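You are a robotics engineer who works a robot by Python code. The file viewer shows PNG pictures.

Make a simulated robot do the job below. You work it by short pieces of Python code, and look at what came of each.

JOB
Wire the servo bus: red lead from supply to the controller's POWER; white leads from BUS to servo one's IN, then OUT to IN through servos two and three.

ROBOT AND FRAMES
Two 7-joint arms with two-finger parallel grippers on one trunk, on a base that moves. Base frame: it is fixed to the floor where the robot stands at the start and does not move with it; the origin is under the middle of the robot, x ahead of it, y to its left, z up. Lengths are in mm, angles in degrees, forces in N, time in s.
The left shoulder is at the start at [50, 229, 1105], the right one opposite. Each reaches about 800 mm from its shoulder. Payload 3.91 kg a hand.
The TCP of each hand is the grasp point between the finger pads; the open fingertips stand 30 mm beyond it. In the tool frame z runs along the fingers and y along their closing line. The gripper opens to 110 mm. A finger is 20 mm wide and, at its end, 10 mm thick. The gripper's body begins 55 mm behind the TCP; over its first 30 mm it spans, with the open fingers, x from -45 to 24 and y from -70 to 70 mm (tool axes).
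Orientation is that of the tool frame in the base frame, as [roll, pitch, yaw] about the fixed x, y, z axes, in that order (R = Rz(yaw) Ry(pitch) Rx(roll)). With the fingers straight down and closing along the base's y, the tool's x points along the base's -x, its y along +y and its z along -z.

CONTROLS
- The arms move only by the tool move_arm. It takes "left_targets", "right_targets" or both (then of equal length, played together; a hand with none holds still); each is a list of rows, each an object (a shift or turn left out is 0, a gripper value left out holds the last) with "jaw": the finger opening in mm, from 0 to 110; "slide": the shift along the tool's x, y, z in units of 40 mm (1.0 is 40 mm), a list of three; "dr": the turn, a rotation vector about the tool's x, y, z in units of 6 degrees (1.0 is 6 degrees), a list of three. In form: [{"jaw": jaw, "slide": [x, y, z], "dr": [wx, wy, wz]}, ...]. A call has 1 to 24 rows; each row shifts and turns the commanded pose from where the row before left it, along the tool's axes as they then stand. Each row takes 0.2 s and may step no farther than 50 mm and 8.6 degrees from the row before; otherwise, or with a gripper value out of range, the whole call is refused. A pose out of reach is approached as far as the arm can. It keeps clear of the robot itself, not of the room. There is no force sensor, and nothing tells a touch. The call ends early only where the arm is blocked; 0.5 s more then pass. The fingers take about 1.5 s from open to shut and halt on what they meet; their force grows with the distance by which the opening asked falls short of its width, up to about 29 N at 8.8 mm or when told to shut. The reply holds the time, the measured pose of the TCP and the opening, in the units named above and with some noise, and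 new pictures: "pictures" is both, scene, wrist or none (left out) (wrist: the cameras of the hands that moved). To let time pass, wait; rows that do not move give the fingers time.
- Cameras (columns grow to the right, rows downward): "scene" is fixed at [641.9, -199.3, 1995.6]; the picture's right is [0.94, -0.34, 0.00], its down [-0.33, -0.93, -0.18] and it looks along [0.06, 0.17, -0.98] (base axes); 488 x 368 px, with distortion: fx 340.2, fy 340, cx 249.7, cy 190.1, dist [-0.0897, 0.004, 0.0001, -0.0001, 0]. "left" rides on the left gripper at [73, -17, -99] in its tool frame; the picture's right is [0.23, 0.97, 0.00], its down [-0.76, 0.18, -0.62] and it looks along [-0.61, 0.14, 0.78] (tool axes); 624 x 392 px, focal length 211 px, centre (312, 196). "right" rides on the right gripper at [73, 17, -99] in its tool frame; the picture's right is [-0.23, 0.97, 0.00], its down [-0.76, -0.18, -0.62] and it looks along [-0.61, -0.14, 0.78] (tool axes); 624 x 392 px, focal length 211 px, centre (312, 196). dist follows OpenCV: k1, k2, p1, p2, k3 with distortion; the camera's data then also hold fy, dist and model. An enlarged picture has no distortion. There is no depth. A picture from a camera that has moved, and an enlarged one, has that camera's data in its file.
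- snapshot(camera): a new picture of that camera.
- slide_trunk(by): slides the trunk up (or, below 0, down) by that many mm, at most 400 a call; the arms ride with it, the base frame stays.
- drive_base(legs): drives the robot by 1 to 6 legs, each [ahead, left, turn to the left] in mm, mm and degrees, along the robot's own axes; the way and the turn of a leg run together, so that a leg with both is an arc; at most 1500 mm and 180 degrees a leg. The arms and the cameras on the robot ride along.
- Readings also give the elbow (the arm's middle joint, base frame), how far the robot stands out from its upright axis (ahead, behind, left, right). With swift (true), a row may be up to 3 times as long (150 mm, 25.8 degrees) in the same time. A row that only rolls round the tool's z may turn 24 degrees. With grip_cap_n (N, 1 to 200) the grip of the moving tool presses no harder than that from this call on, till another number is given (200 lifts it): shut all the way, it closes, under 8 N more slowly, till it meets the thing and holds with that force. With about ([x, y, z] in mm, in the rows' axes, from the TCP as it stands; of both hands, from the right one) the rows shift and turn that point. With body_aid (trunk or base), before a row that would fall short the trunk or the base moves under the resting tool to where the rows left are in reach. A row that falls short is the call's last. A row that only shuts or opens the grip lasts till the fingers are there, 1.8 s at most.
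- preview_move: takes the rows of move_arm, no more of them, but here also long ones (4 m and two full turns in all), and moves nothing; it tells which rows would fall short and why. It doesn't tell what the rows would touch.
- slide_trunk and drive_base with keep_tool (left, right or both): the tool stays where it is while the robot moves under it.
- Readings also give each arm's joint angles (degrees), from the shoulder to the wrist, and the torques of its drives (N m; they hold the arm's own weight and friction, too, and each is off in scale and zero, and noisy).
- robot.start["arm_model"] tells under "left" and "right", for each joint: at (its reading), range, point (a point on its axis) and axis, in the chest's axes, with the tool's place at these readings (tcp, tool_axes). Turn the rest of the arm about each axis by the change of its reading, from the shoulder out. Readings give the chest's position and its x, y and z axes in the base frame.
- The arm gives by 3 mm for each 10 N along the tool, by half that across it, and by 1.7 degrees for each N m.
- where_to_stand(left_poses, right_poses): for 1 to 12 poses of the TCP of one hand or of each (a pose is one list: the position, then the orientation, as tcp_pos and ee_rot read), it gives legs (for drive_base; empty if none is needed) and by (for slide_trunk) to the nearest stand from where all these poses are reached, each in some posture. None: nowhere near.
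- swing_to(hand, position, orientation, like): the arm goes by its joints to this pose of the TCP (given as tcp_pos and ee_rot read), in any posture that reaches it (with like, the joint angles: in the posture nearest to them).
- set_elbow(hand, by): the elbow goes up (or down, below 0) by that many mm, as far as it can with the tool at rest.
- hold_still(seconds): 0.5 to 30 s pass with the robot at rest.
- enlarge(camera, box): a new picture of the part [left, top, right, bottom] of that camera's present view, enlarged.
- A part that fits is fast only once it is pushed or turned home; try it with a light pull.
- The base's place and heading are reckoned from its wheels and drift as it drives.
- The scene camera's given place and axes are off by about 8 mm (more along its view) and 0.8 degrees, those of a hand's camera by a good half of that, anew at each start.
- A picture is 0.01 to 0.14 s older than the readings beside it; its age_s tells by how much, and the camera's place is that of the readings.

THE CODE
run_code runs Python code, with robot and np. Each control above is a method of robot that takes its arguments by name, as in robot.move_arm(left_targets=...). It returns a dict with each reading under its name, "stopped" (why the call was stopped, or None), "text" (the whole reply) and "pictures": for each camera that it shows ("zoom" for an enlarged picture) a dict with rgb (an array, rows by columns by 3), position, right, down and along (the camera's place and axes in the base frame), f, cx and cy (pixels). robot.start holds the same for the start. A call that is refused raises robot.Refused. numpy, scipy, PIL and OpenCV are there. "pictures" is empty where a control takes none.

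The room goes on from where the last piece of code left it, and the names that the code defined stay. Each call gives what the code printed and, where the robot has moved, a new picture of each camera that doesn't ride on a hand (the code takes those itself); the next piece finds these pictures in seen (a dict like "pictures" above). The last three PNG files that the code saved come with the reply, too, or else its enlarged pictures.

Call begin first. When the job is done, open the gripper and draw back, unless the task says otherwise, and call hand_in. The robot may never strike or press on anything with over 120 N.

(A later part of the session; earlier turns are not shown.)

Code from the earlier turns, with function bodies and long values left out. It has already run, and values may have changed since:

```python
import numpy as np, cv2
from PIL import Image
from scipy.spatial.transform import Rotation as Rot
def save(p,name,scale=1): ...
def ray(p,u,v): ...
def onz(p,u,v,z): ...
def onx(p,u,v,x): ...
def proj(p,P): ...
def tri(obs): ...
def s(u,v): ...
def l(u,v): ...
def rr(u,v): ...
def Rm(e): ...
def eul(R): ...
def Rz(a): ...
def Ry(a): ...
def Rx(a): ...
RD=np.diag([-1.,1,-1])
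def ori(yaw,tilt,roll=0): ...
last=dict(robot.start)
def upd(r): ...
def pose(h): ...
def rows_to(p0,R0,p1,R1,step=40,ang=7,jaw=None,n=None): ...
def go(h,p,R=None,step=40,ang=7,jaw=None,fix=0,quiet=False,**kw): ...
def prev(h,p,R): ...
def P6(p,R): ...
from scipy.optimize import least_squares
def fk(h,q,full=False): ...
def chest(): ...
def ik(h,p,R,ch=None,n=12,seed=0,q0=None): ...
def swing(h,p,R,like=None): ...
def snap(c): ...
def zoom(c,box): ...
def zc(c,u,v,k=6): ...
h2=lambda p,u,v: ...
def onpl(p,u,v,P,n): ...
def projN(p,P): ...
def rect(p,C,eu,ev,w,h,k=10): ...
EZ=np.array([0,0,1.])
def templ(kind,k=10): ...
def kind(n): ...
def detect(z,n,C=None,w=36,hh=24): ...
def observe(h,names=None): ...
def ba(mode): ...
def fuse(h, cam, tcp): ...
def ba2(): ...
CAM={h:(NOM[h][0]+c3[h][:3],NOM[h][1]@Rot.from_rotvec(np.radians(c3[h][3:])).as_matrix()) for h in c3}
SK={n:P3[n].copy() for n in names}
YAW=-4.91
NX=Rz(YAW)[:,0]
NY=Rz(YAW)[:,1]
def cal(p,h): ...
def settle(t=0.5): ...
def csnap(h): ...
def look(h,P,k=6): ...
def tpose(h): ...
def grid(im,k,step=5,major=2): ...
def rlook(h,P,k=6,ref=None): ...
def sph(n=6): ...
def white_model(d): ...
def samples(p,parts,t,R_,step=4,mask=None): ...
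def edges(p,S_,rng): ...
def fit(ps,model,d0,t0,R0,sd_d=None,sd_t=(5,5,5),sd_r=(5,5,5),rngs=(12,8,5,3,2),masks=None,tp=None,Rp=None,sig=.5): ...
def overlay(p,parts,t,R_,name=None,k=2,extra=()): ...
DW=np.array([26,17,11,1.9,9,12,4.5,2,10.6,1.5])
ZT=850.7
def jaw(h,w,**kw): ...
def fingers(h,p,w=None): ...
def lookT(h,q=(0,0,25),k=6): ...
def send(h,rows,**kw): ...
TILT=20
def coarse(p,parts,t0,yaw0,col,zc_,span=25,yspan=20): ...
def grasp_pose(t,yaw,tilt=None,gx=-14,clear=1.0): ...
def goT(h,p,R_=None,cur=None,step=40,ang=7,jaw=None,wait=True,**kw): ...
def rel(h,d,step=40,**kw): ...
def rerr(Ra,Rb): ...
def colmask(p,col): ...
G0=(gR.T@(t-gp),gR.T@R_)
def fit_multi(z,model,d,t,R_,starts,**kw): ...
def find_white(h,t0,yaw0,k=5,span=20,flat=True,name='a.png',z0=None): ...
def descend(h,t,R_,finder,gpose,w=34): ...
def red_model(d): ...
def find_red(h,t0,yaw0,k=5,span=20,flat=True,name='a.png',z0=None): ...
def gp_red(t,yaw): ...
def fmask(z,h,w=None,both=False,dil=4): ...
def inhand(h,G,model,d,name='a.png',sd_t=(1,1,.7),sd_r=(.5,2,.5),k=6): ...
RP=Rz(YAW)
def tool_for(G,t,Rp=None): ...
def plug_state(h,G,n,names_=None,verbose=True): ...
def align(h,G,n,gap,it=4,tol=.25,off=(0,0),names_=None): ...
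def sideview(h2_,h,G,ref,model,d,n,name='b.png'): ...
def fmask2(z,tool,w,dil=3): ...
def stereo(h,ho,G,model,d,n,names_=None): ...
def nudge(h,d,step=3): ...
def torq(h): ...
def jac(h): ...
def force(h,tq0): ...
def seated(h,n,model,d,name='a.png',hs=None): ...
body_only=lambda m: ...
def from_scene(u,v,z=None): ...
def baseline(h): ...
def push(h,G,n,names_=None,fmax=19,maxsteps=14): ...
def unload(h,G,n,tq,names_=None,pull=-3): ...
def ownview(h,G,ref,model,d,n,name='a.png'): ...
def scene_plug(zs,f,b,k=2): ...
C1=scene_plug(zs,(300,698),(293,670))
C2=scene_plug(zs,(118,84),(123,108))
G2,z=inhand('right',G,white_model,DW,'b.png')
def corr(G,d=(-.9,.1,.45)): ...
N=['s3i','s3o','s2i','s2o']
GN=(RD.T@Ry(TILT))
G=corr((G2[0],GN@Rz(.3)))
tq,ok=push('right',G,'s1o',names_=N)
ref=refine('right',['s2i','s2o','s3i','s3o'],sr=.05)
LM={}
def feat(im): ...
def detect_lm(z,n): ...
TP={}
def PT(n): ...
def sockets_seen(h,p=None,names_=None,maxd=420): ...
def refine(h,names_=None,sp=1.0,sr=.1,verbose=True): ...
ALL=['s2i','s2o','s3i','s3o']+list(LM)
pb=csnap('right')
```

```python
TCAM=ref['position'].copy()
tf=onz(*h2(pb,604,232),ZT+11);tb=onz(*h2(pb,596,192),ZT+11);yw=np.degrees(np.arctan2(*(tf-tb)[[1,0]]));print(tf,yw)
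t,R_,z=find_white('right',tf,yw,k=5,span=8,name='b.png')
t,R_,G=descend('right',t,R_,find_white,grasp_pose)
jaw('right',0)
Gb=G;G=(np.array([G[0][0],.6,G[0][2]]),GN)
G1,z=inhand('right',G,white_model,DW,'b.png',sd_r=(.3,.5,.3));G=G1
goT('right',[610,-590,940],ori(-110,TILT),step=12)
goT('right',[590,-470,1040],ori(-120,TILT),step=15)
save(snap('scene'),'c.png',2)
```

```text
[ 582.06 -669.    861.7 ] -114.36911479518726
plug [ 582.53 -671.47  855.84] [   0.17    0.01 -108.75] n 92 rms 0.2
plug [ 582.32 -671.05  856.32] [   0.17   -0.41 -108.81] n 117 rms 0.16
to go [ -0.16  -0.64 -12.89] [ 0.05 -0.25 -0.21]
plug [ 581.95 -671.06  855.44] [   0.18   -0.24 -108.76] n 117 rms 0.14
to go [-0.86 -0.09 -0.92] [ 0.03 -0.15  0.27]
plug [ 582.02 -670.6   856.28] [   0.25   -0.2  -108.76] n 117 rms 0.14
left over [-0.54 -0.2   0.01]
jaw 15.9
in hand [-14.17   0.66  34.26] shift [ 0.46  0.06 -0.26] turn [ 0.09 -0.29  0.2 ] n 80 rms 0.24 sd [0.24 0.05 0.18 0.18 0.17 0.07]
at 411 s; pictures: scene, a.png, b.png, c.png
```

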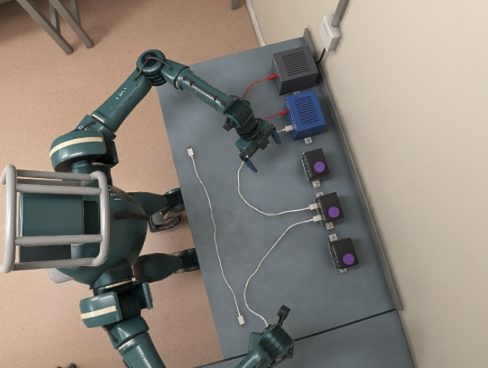

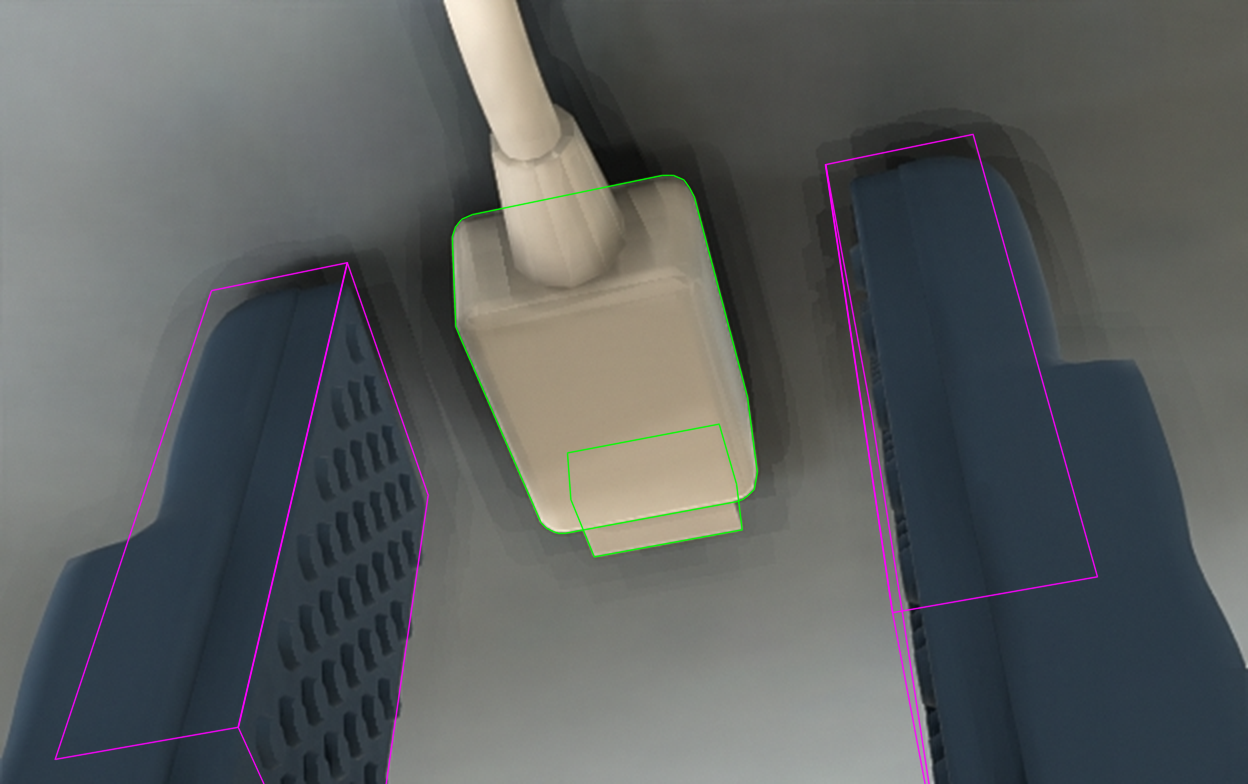

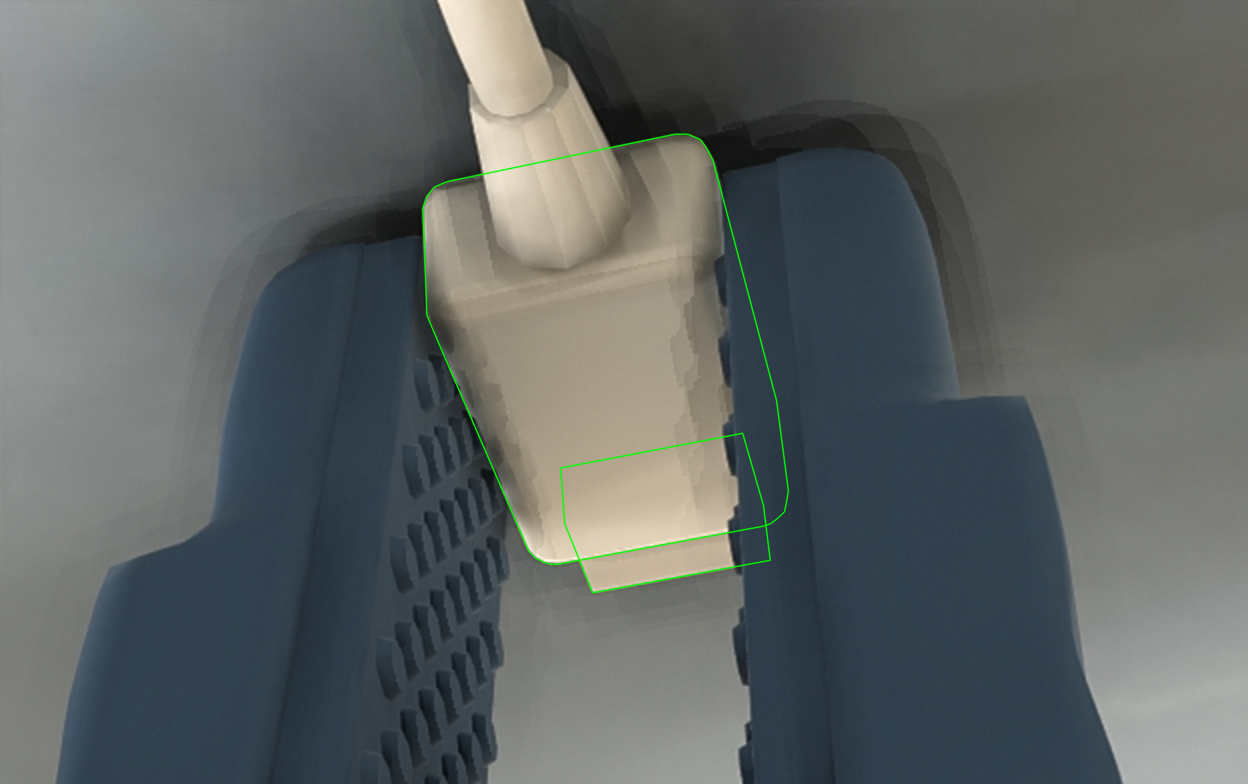

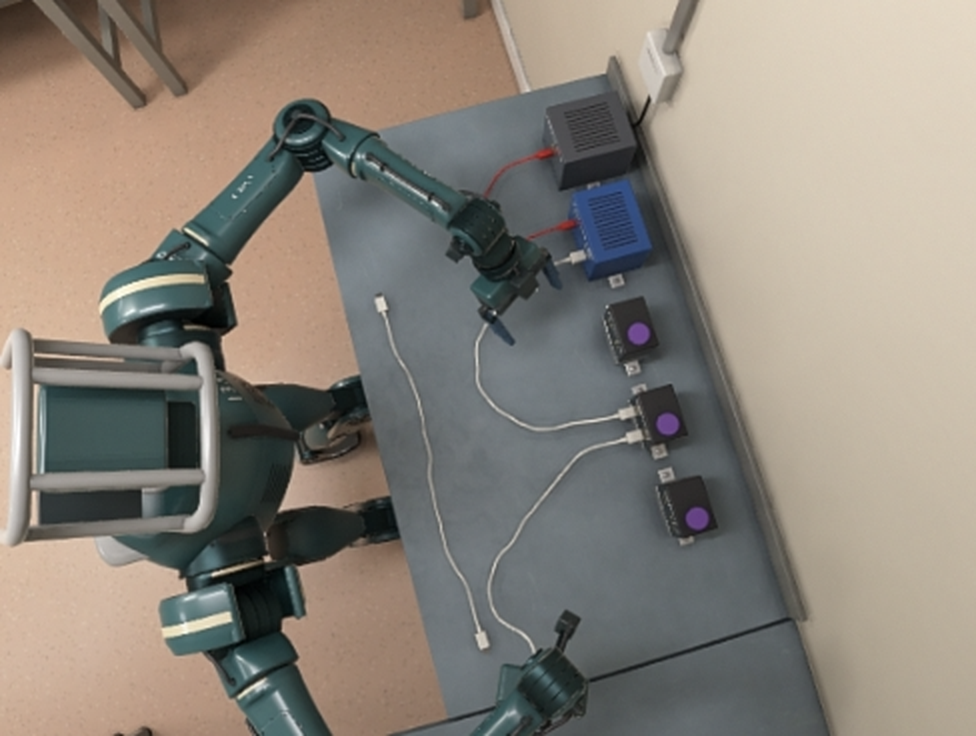

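```python
goT('right',[700,-420,1010],ori(-65,TILT),step=15,ang=5)
goT('right',[780,-330,950],ori(-15,TILT),step=12,ang=5)
p1,R1=tool_for(G,SK['s2i']-40*NX);goT('right',p1,R1,step=10,ang=4)
G2,z=inhand('right',G,white_model,DW,'b.png',sd_r=(.3,.5,.3))
save(csnap('right'),'a.png',2)
p,ob=sockets_seen('right',None,ALL)
for n,xy,sc_,Q in ob: print(n,round(float(sc_),2),RP.T@(Q-PT(n)),RP.T@(PT(n)-p['position']))
p,ob=sockets_seen('left',None,ALL)
for n,xy,sc_,Q in ob: print('left',n,round(float(sc_),2),RP.T@(Q-PT(n)),RP.T@(PT(n)-p['position']))
```

```text
in hand [-14.28   0.49  34.61] shift [ 0.22 -0.18 -0.3 ] turn [-0.03 -0.09 -0.36] n 81 rms 0.3 sd [0.23 0.06 0.18 0.17 0.17 0.07]
Ls1i 0.98 [-0.   -0.13  0.14] [169.4  131.59 -80.71]
Ls1o 0.99 [-0.   -0.06  0.17] [169.42  91.58 -80.71]
left s3i 0.93 [-0.    1.03  0.12] [ 208.31 -138.64 -118.26]
left s3o 0.94 [0.   1.01 0.11] [ 208.47 -178.7  -118.28]
left Ls1i 0.97 [ 0.    1.55 -0.05] [ 208.38 -288.84 -100.28]
left Ls3i 0.99 [-0.    1.22  0.1 ] [ 208.31 -138.64 -100.26]
left Ls1o 0.98 [ 0.    1.57 -0.  ] [ 208.4  -328.85 -100.29]
left Ls3o 0.99 [-0.    1.14  0.02] [ 208.47 -178.7  -100.28]
at 419 s; pictures: scene, b.png, a.png
```

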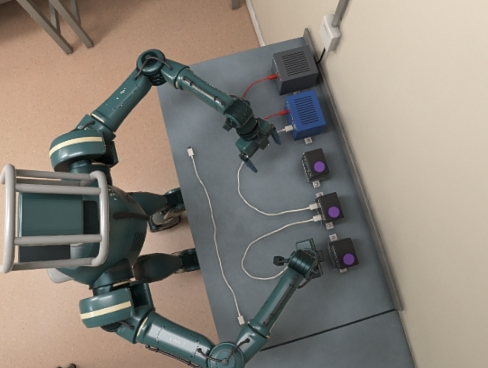

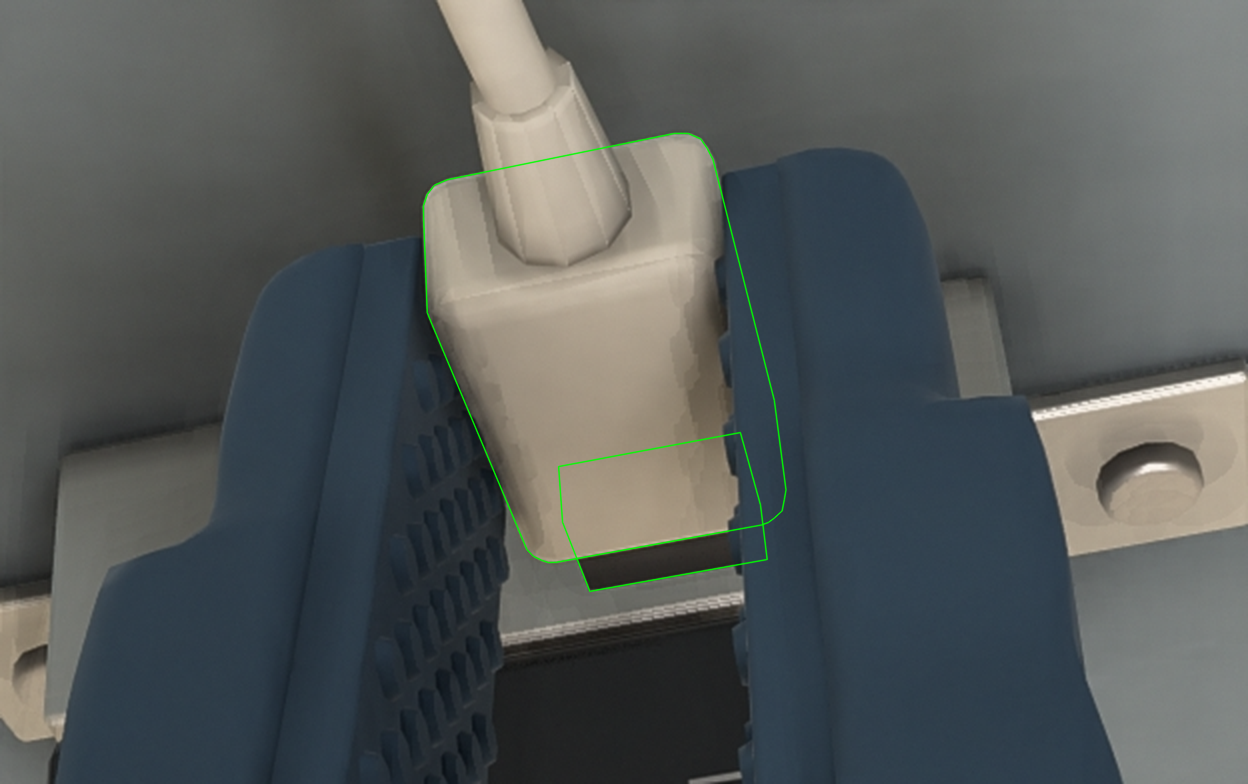

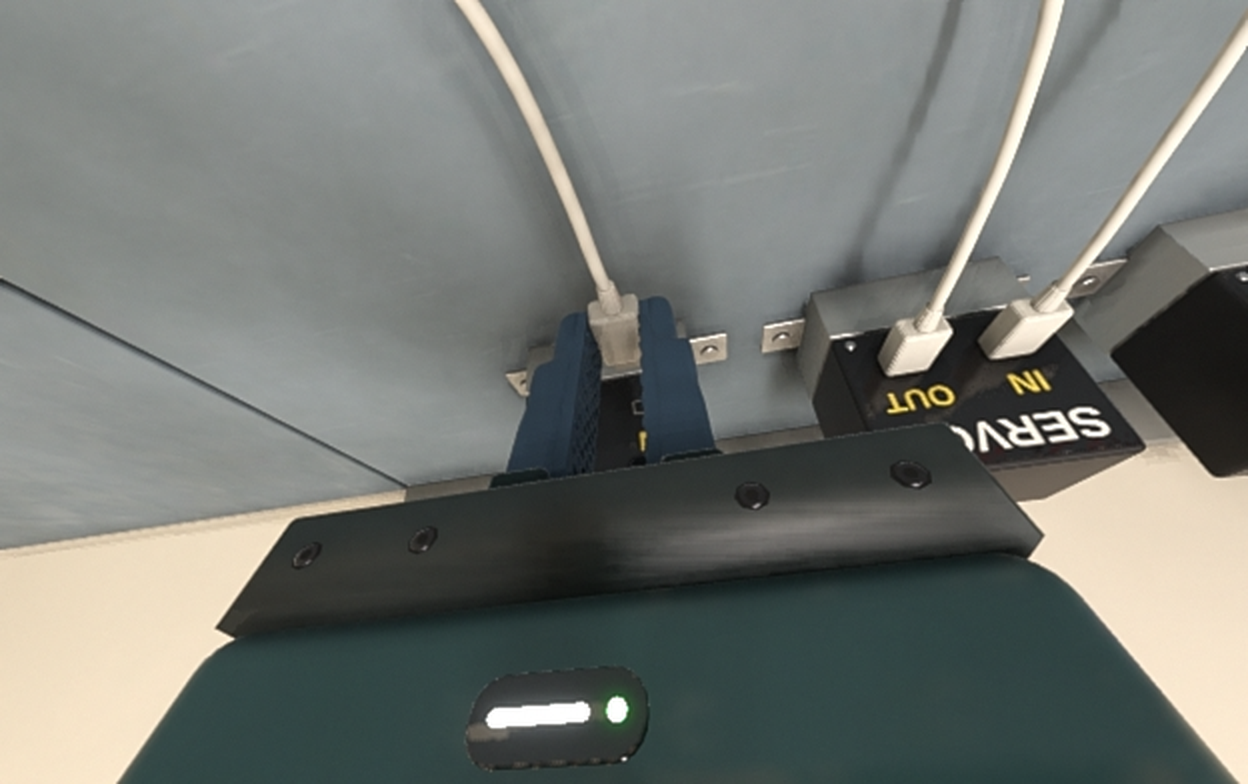

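```python
for k_ in 'io':
    d=LM['Ls2'+k_][0]-TCAM;d=d/(d@NX)*.25
    for sv in('s1','s2','s3'): LM['L'+sv+k_]=(SK[sv+k_]+[0,0,18]+d,LM['L'+sv+k_][1])
r=go('left',[755,-50,975],ori(-62,30))
G=corr((G2[0],GN));N=['Ls1i','Ls1o','s2o','Ls2o']
ref,e,a=align('right',G,'s2i',12,it=7,tol=.4,names_=N)
def sideview(h2_,h,G,ref,model,d,n,name='b.png'):
    settle();zz=rlook(h2_,SK[n]-8*NX,ref=refine(h2_,ALL));pp,RR=ref['tool']
    ring=SK[n]+np.array([[6.7,2.85],[6.7,-2.85],[-6.7,-2.85],[-6.7,2.85]])@np.array([NY,EZ])
    im=overlay(zz,model(d),pp+RR@G[0],RR@G[1],k=5,extra=[ring]);raw=overlay(zz,[],None,None,k=5)
    u,v=(projN(zz,SK[n]-8*NX)*5).astype(int);u=np.clip(u,310,im.shape[1]-310);v=np.clip(v,300,im.shape[0]-300)
    Image.fromarray(np.hstack([x[v-300:v+300,u-310:u+310] for x in(raw,im)])).save(name);return zz
zz=sideview('left','right',G,ref,white_model,DW,'s2i')
ownview('right',G,ref,white_model,DW,'s2i')
```

```text
left at [757.3 -49.2 973.8] err [ 2.3  0.8 -1.2] rot err [0.05 0.12 0.25] w 110.0
s2i nsock 2 face [-42.    -1.78  -1.09] tip [-33.    -1.83  -1.17] ang [-0.36  0.49 -0.33] | read [0.94 0.11 0.34]
s2i nsock 2 face [-10.42   1.43   0.79] tip [-1.42  1.38  0.8 ] ang [ 0.03 -0.06 -0.26] | read [0.37 0.26 0.99]
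s2i nsock 2 face [-12.98  -0.05  -0.16] tip [-3.98 -0.02 -0.14] ang [ 0.   -0.12  0.18] | read [ 0.41 -0.02  1.07]
refine ['s2i', 's3i', 's3o', 'Ls1i', 'Ls2i', 'Ls3i', 'Ls1o', 'Ls3o'] [-0.04 -0.91 -0.59 -0.01  0.01  0.  ] res 0.9421632898631849
at 424 s; pictures: scene, b.png, a.png
```

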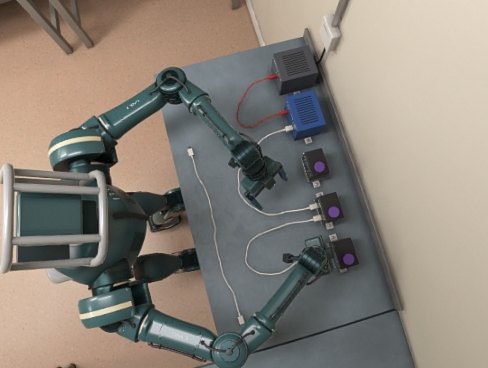

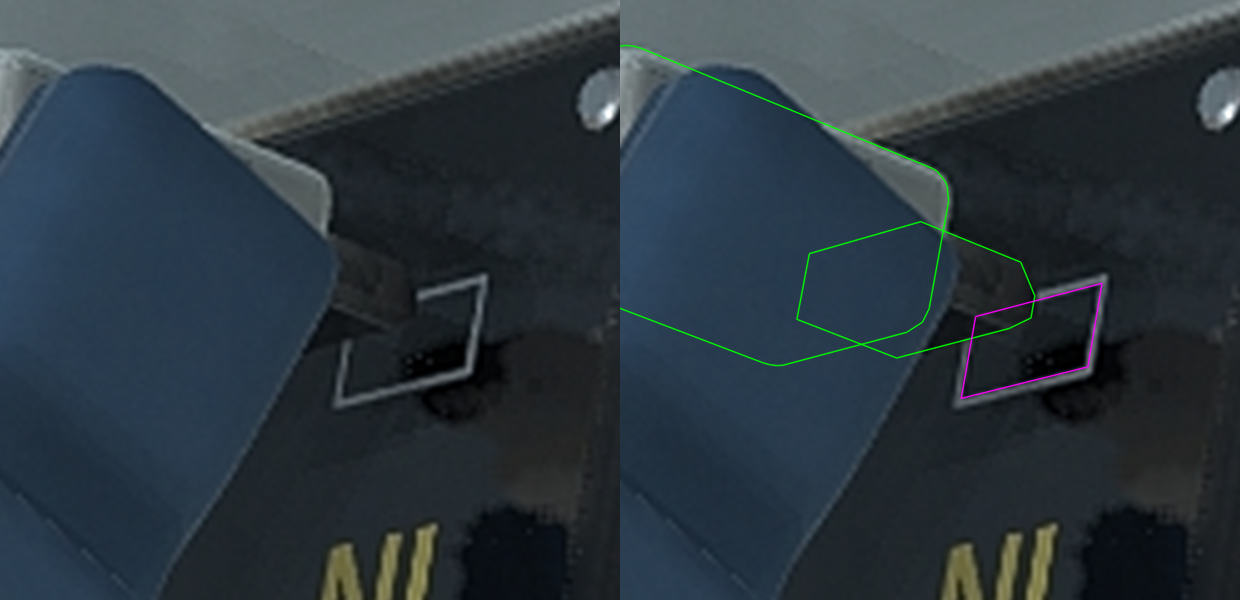

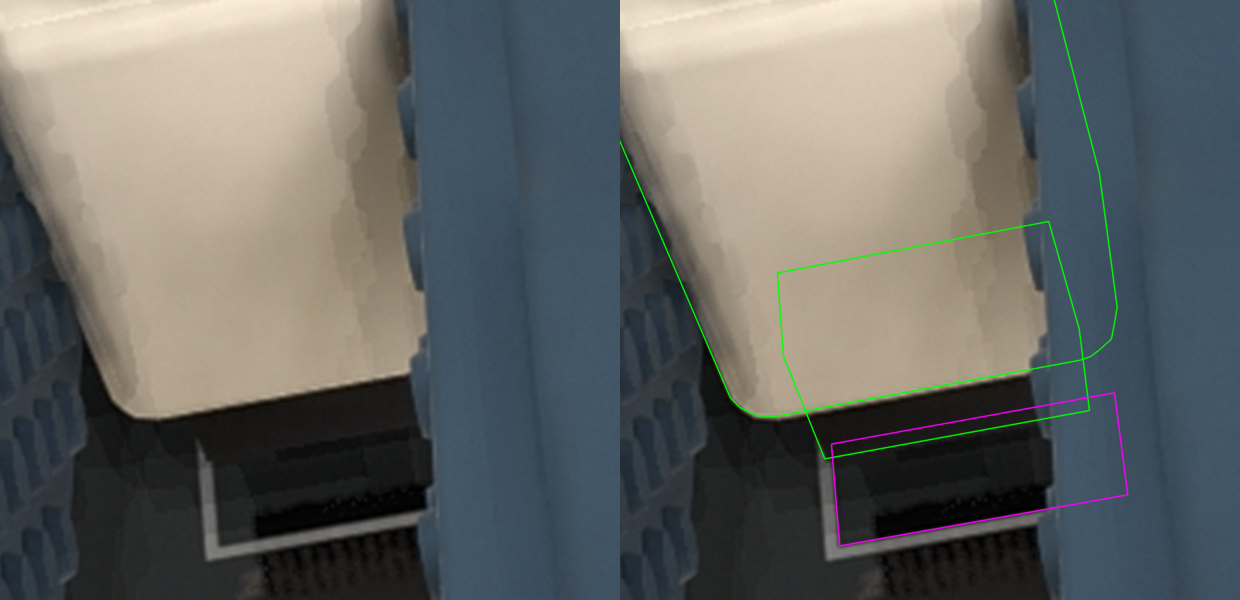

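```python
tq,ok=push('right',G,'s2i',names_=N);print(ok)
def seated(h,n,model,d,name='a.png',hs=None):
    settle();zs=[rlook(x,SK[n]-13*NX,ref=refine(x,ALL)) for x in (hs or [h])]
    t,R_,_,info=fit(zs,model,d,SK[n].copy(),RP,sd_t=(3,.4,.4),sd_r=(2,2,2),rngs=(8,6,4,3,2))
    print(n,'seated face',RP.T@(t-SK[n]),'ang',np.degrees(Rot.from_matrix(RP.T@R_).as_rotvec()),info['n'],round(info['rms'],2),info['sd'][:3])
    for i,z in enumerate(zs): overlay(z,model(d)[:1],t,R_,str(i)+name)
    return t,R_
if ok:
    e=unload('right',G,'s2i',tq,names_=N)
    assert e[0]>-1
    jaw('right',30);nudge('right',[-10,0,30],step=8);nudge('right',[-27,0,20],step=15);jaw('right',70)
    _=seated('right','s2i',body_only(white_model),DW,hs=['right','left'])
```

```text
3 ns 2 face [-9.65  0.33  0.8 ] ang [ 0.   -0.11  0.23] F [-0.29 -0.04  0.4 ]
5 ns 2 face [-7.61 -0.34  0.19] ang [-0.02  0.08  0.11] F [2.29 1.06 1.39]
7 ns 2 face [-6.55  0.15  0.2 ] ang [-0.04  0.23  0.21] F [4.11 1.19 0.75]
9 ns 2 face [-5.41  0.34  0.03] ang [0.01 0.4  0.24] F [6.49 1.42 0.76]
11 ns 2 face [-4.84  0.21  0.34] ang [-0.11  0.63  0.15] F [9.67 1.78 0.38]
13 ns 2 face [-3.74  0.23  0.27] ang [-0.04  0.81  0.22] F [12.76  1.17  0.39]
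15 ns 2 face [0.08 0.18 0.21] ang [0.01 0.47 0.33] F [ 9.28  0.34 -0.56]
17 ns 2 face [0.34 0.22 0.21] ang [-0.08  0.59  0.29] F [13.11  1.16 -1.16]
19 ns 2 face [0.4  0.28 0.11] ang [-0.04  1.04  0.36] F [18.72  0.74 -1.92]
21 ns 3 face [0.22 0.12 0.23] ang [-0.04  1.4   0.45] F [23.31  0.45 -1.22]
True
back: face [0.61 0.29 0.04] F [10.56 -0.05 -1.26]
back: face [0.35 0.2  0.06] F [-2.91 -0.82 -0.53]
rest: face [0.23 0.16 0.1 ] F [-1.28 -2.23 -0.15]
jaw 29.9
jaw 69.8
refine ['s2o', 's3o', 'Ls1i', 'Ls2i', 'Ls1o', 'Ls2o'] [-0.61 -0.49  0.28 -0.03  0.02 -0.01] res 0.7356125683871325
refine ['s3i', 's3o', 'Ls1i', 'Ls2i', 'Ls3i', 'Ls1o', 'Ls3o'] [-0.58 -1.24 -0.33  0.01  0.04 -0.03] res 0.8034095266240548
s2i seated face [0.17 0.26 0.12] ang [0.19 0.68 0.18] 157 0.18 [0.04 0.02 0.04]
at 445 s; pictures: scene, 0a.png, 1a.png
```

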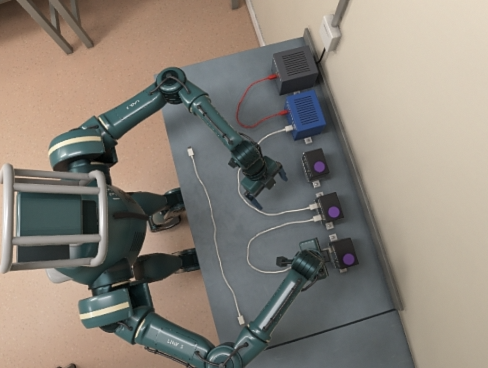

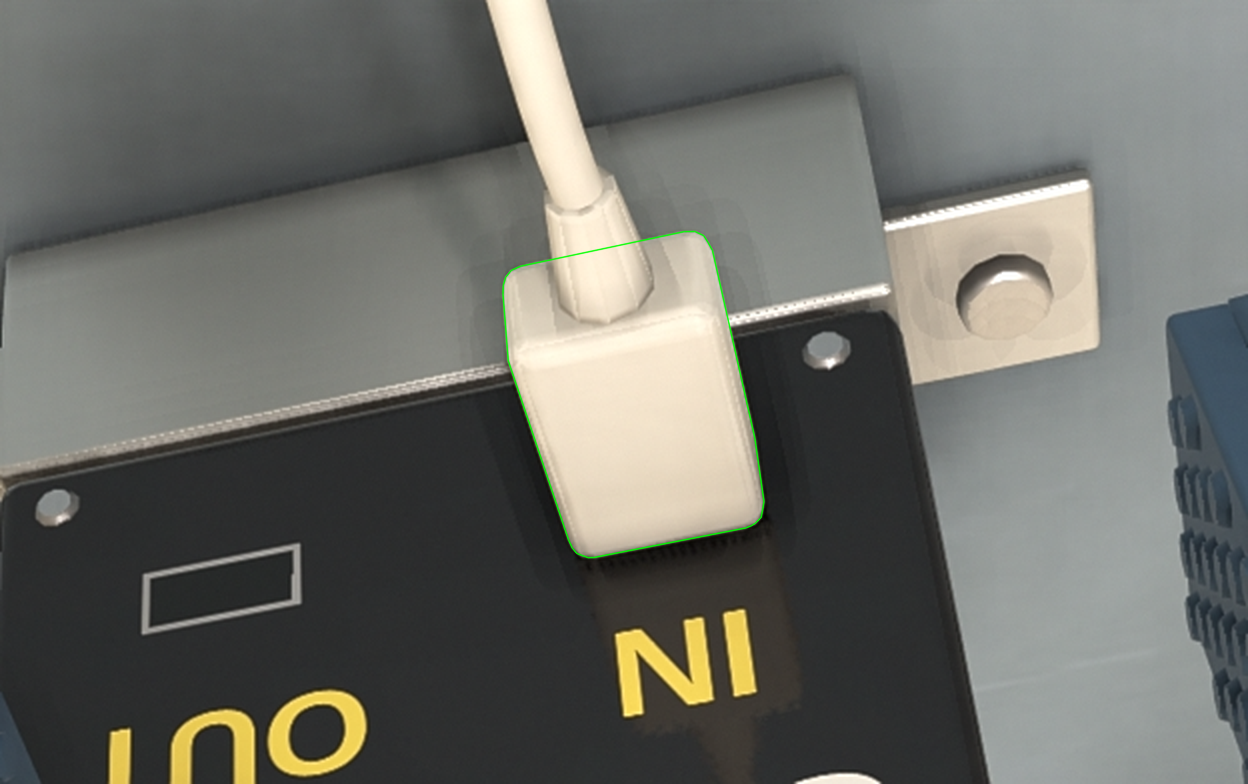

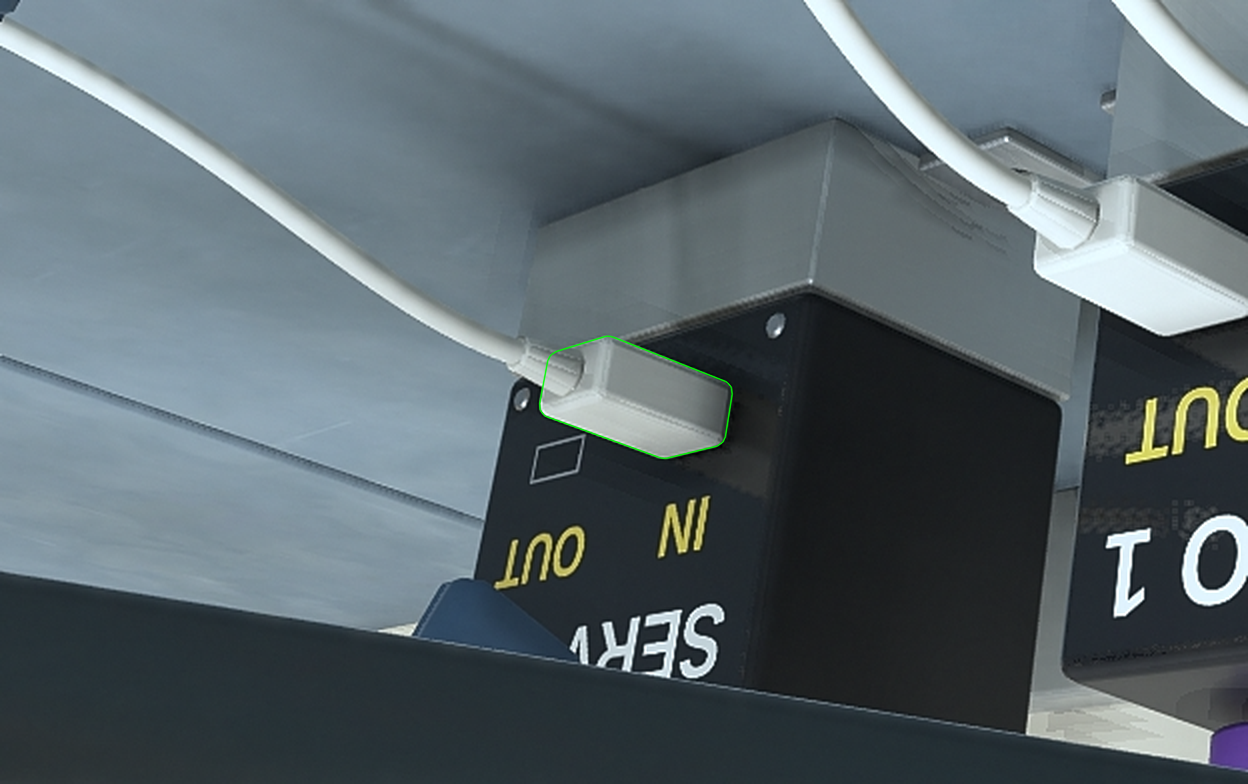

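```python
go('right',[720,-370,1010],ori(-40,TILT),jaw=50)
go('left',[740,120,1060],ori(-20,TILT),jaw=50);go('left',[720,270,1120],ori(YAW,TILT))
sol=[o for o in ik('left',[720,270,1120],ori(YAW,TILT),n=12) if o[1][4]<0 and o[1][5]>0 and o[1][2]<0];print(sol)
swing('left',[720,270,1120],ori(YAW,TILT),sol[0][1])
gp,gR=grasp_pose(*C2);prev('left',gp+[0,0,70],gR)
gp,gR=grasp_pose(*C1);prev('right',gp+[0,0,70],gR)
```

```text
right at [ 718.1 -370.3 1010.9] err [-1.9 -0.3  0.9] rot err [ 0.07 -0.06  0.23] w 49.9
left at [ 736.9  117.9 1062.5] err [-3.1 -2.1  2.5] rot err [-0.05  0.13 -0.13] w 49.9
left at [ 721.8  271.2 1119.5] err [ 1.8  1.2 -0.5] rot err [-0.09  0.01  0.08] w 49.9
[(np.float64(20.303045149037743), array([ 122.22,   61.08,  -94.39,  102.76,  -82.68,   94.7 , -138.8 ]), array([ 457.29,  475.15, 1191.64]))]
left [719.1, 270.6, 1119.1] [-179.8, 20.2, 174.9] [119.5, 61.7, -91.9, 103.4, -83.9, 94.8, -138.8] [460.0, 476.8, 1191.4]
every row is in reach
every row is in reach
at 455 s; pictures: scene
```

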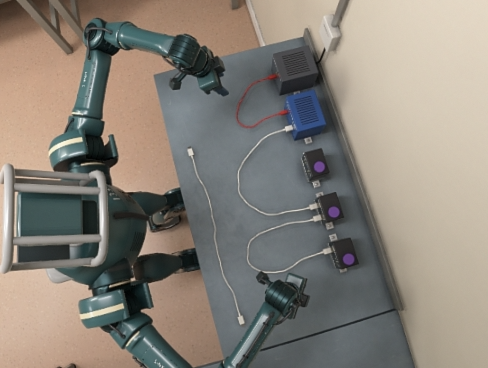

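```python
GG={}
for h,Cc,nm in(('right',C1,'b.png'),('left',C2,'c.png')):
    gp,gR=grasp_pose(*Cc);r=go(h,gp+[0,0,70],gR);settle();assert not r.get('short')
    t,R_,z=find_white(h,Cc[0],Cc[1],k=4,name=nm)
    t,R_,G=descend(h,t,R_,find_white,grasp_pose)
    jaw(h,0)
    GG[h],z=inhand(h,(np.array([G[0][0],.55,G[0][2]]),GN),white_model,DW,nm,sd_r=(.3,.5,.3))
    print(last[h+'_joint angles'])
```

```text
right at [ 537.5 -392.4  952.5] err [ 1.53 -0.76 -0.76] rot err [-0.1   0.01 -0.3 ] w 49.9
plug [ 529.9  -419.12  856.67] [  0.09  -0.22 -92.79] n 91 rms 0.18
plug [ 529.44 -419.55  856.4 ] [  0.22  -0.38 -92.79] n 117 rms 0.16
to go [  0.1   -1.02 -15.04] [ 0.11 -0.12  0.09]
plug [ 529.06 -419.15  855.49] [  0.21  -0.23 -92.8 ] n 119 rms 0.15
to go [ 0.6   0.53 -1.  ] [ 0.11 -0.11  0.07]
plug [ 529.69 -419.95  856.46] [  0.25  -0.24 -92.75] n 119 rms 0.15
left over [ 0.37 -0.17 -0.13]
jaw 16.1
in hand [-14.08   0.6   34.07] shift [ 0.29  0.05 -0.16] turn [ 0.03 -0.77  0.02] n 78 rms 0.24 sd [0.24 0.05 0.18 0.18 0.17 0.07]
[98.2, 78.2, -108.4, 130.2, 72.1, -96.2, 141.0]
left at [557.2 172.  953.5] err [1.5  1.24 0.24] rot err [0.12 0.17 0.3 ] w 49.9
plug [559.14 201.31 856.53] [-0.16 -0.2  87.02] n 89 rms 0.11
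plug [559.33 200.68 856.84] [-0.28 -0.22 87.03] n 119 rms 0.15
to go [  1.32  -1.46 -14.81] [-0.18 -0.26  0.08]
plug [560.55 199.94 856.04] [-0.26 -0.21 87.05] n 118 rms 0.16
to go [-0.55  0.81 -2.13] [0.01 0.23 0.01]
plug [558.89 200.7  856.66] [-0.29 -0.1  87.01] n 119 rms 0.16
left over [-1.15 -0.09  0.48]
jaw 15.9
in hand [-13.66   0.4   33.28] shift [ 0.17 -0.15  0.04] turn [-0.21 -0.16 -0.47] n 82 rms 0.28 sd [0.23 0.06 0.18 0.17 0.16 0.07]
[101.4, 41.9, -111.8, 131.3, -93.0, 93.9, -0.5]
at 474 s; pictures: scene, b.png, a.png, c.png
```

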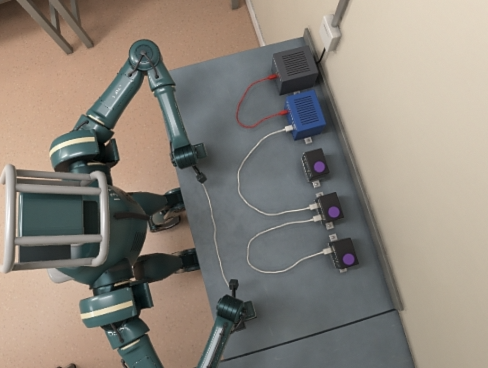

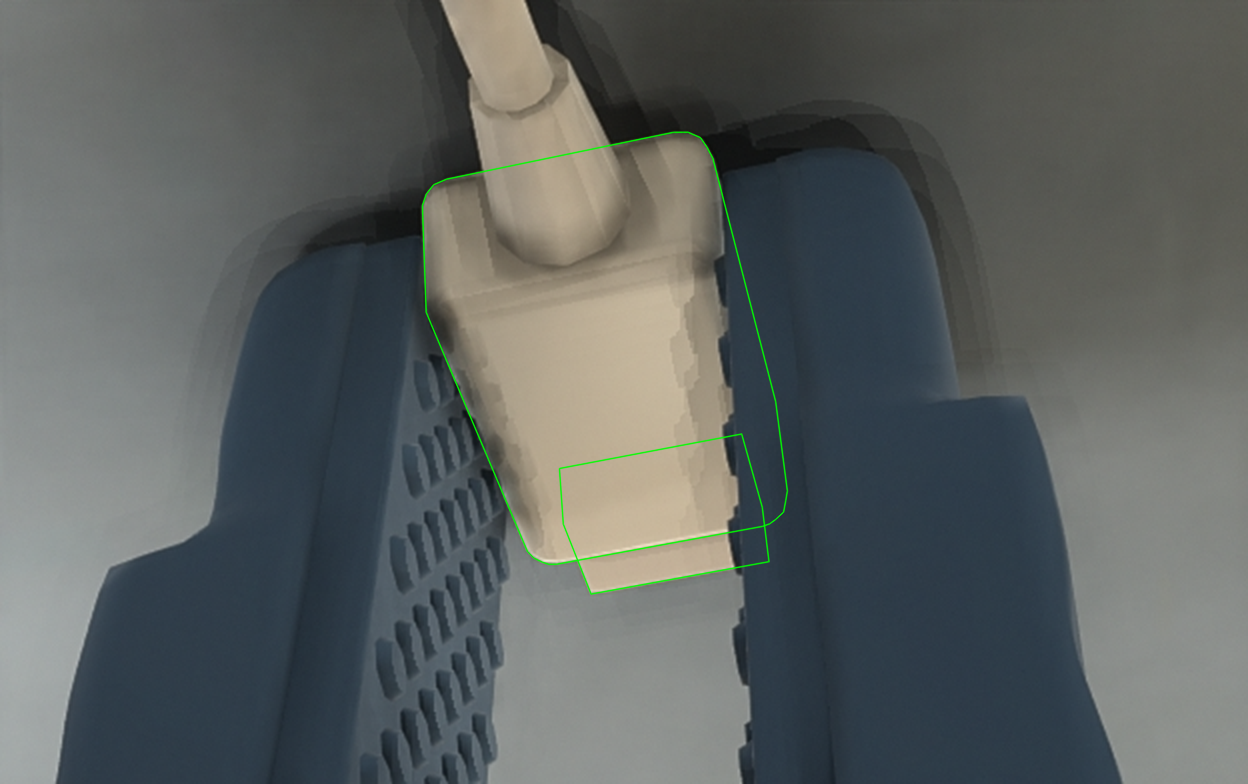

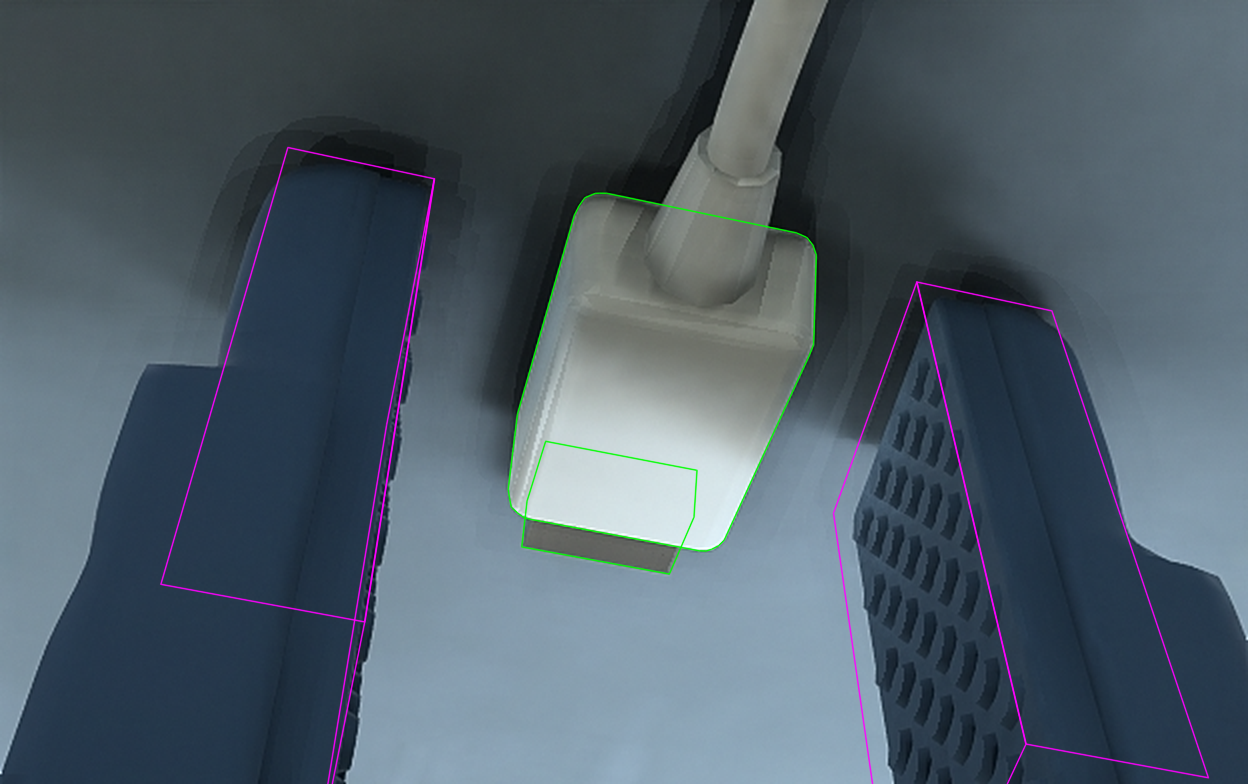

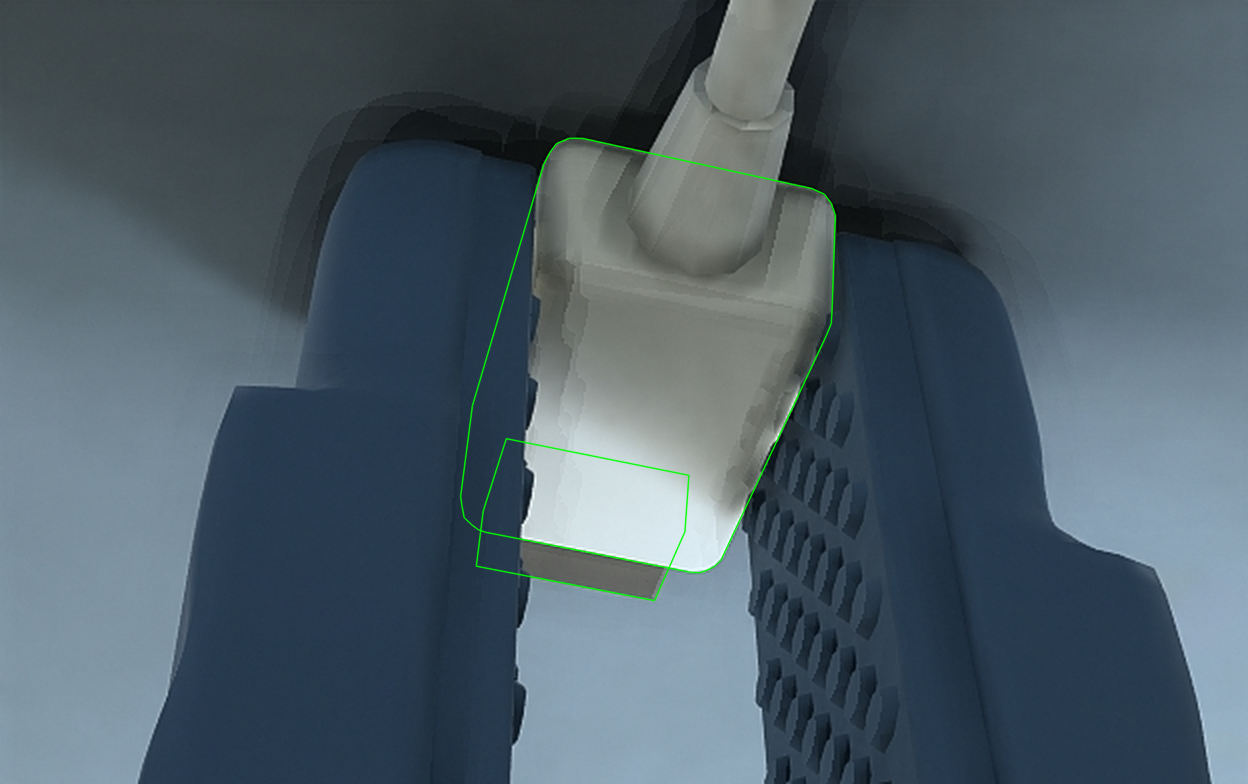

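```python
def go2(pl,Rl,pr,Rr,step=14,ang=4.5):
    a0,A0=tpose('left');b0,B0=tpose('right');pl=np.array(pl,float);pr=np.array(pr,float)
    n=max(len(rows_to(a0,A0,pl,Rl,step,ang)),len(rows_to(b0,B0,pr,Rr,step,ang)))
    rl=rows_to(a0,A0,pl,Rl,n=n);rr_=rows_to(b0,B0,pr,Rr,n=n)
    for i in range(0,n,24):
        pv=robot.preview_move(left_targets=rl[i:i+24],right_targets=rr_[i:i+24])['text']
        assert 'fall short' not in pv,pv
        r=upd(robot.move_arm(left_targets=rl[i:i+24],right_targets=rr_[i:i+24]));assert not r['stopped']
    settle();print(pose('left')[0]-pl,pose('right')[0]-pr,last['left_joint angles'],last['right_joint angles'])
go2([585,140,1020],ori(85,TILT),[560,-372,1020],ori(-93,TILT))
go2([690,90,1060],ori(55,TILT),[660,-365,1060],ori(-62,TILT))
save(snap('scene'),'a.png',2)
go2([810,25,1020],ori(10,TILT),[780,-345,1020],ori(-18,TILT))
pl,Rl=tool_for(GG['left'],SK['s3i']-55*NX);pr,Rr=tool_for(GG['right'],SK['s2o']-55*NX)
go2(pl,Rl,pr,Rr,step=10)
save(csnap('right'),'b.png',2);save(csnap('left'),'c.png',2)
```

```text
[-0.4 -2.2  0.9] [ 2.   1.4 -1.3] [118.2, 35.5, -101.3, 121.0, -70.3, 103.2, -8.9] [115.1, 68.6, -99.5, 123.1, 92.3, -112.4, 139.9]
[-2.6  0.8  0. ] [0.7 0.7 0. ] [119.6, 26.1, -101.8, 100.3, -79.3, 100.0, -50.7] [114.2, 58.5, -95.7, 106.2, 86.2, -105.8, 101.9]
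[ 2.4  2.2 -0.3] [-0.6  0.9  1.6] [107.9, 16.3, -100.5, 75.4, -91.0, 83.4, -107.0] [105.2, 48.9, -95.8, 85.8, 84.1, -83.5, 50.6]
[-0.78  0.16  0.5 ] [-0.13  0.22 -1.18] [98.4, 15.5, -103.1, 74.0, -96.8, 71.6, -119.4] [96.1, 46.7, -98.9, 82.8, 82.9, -70.9, 38.4]
at 487 s; pictures: scene, a.png, b.png, c.png
```

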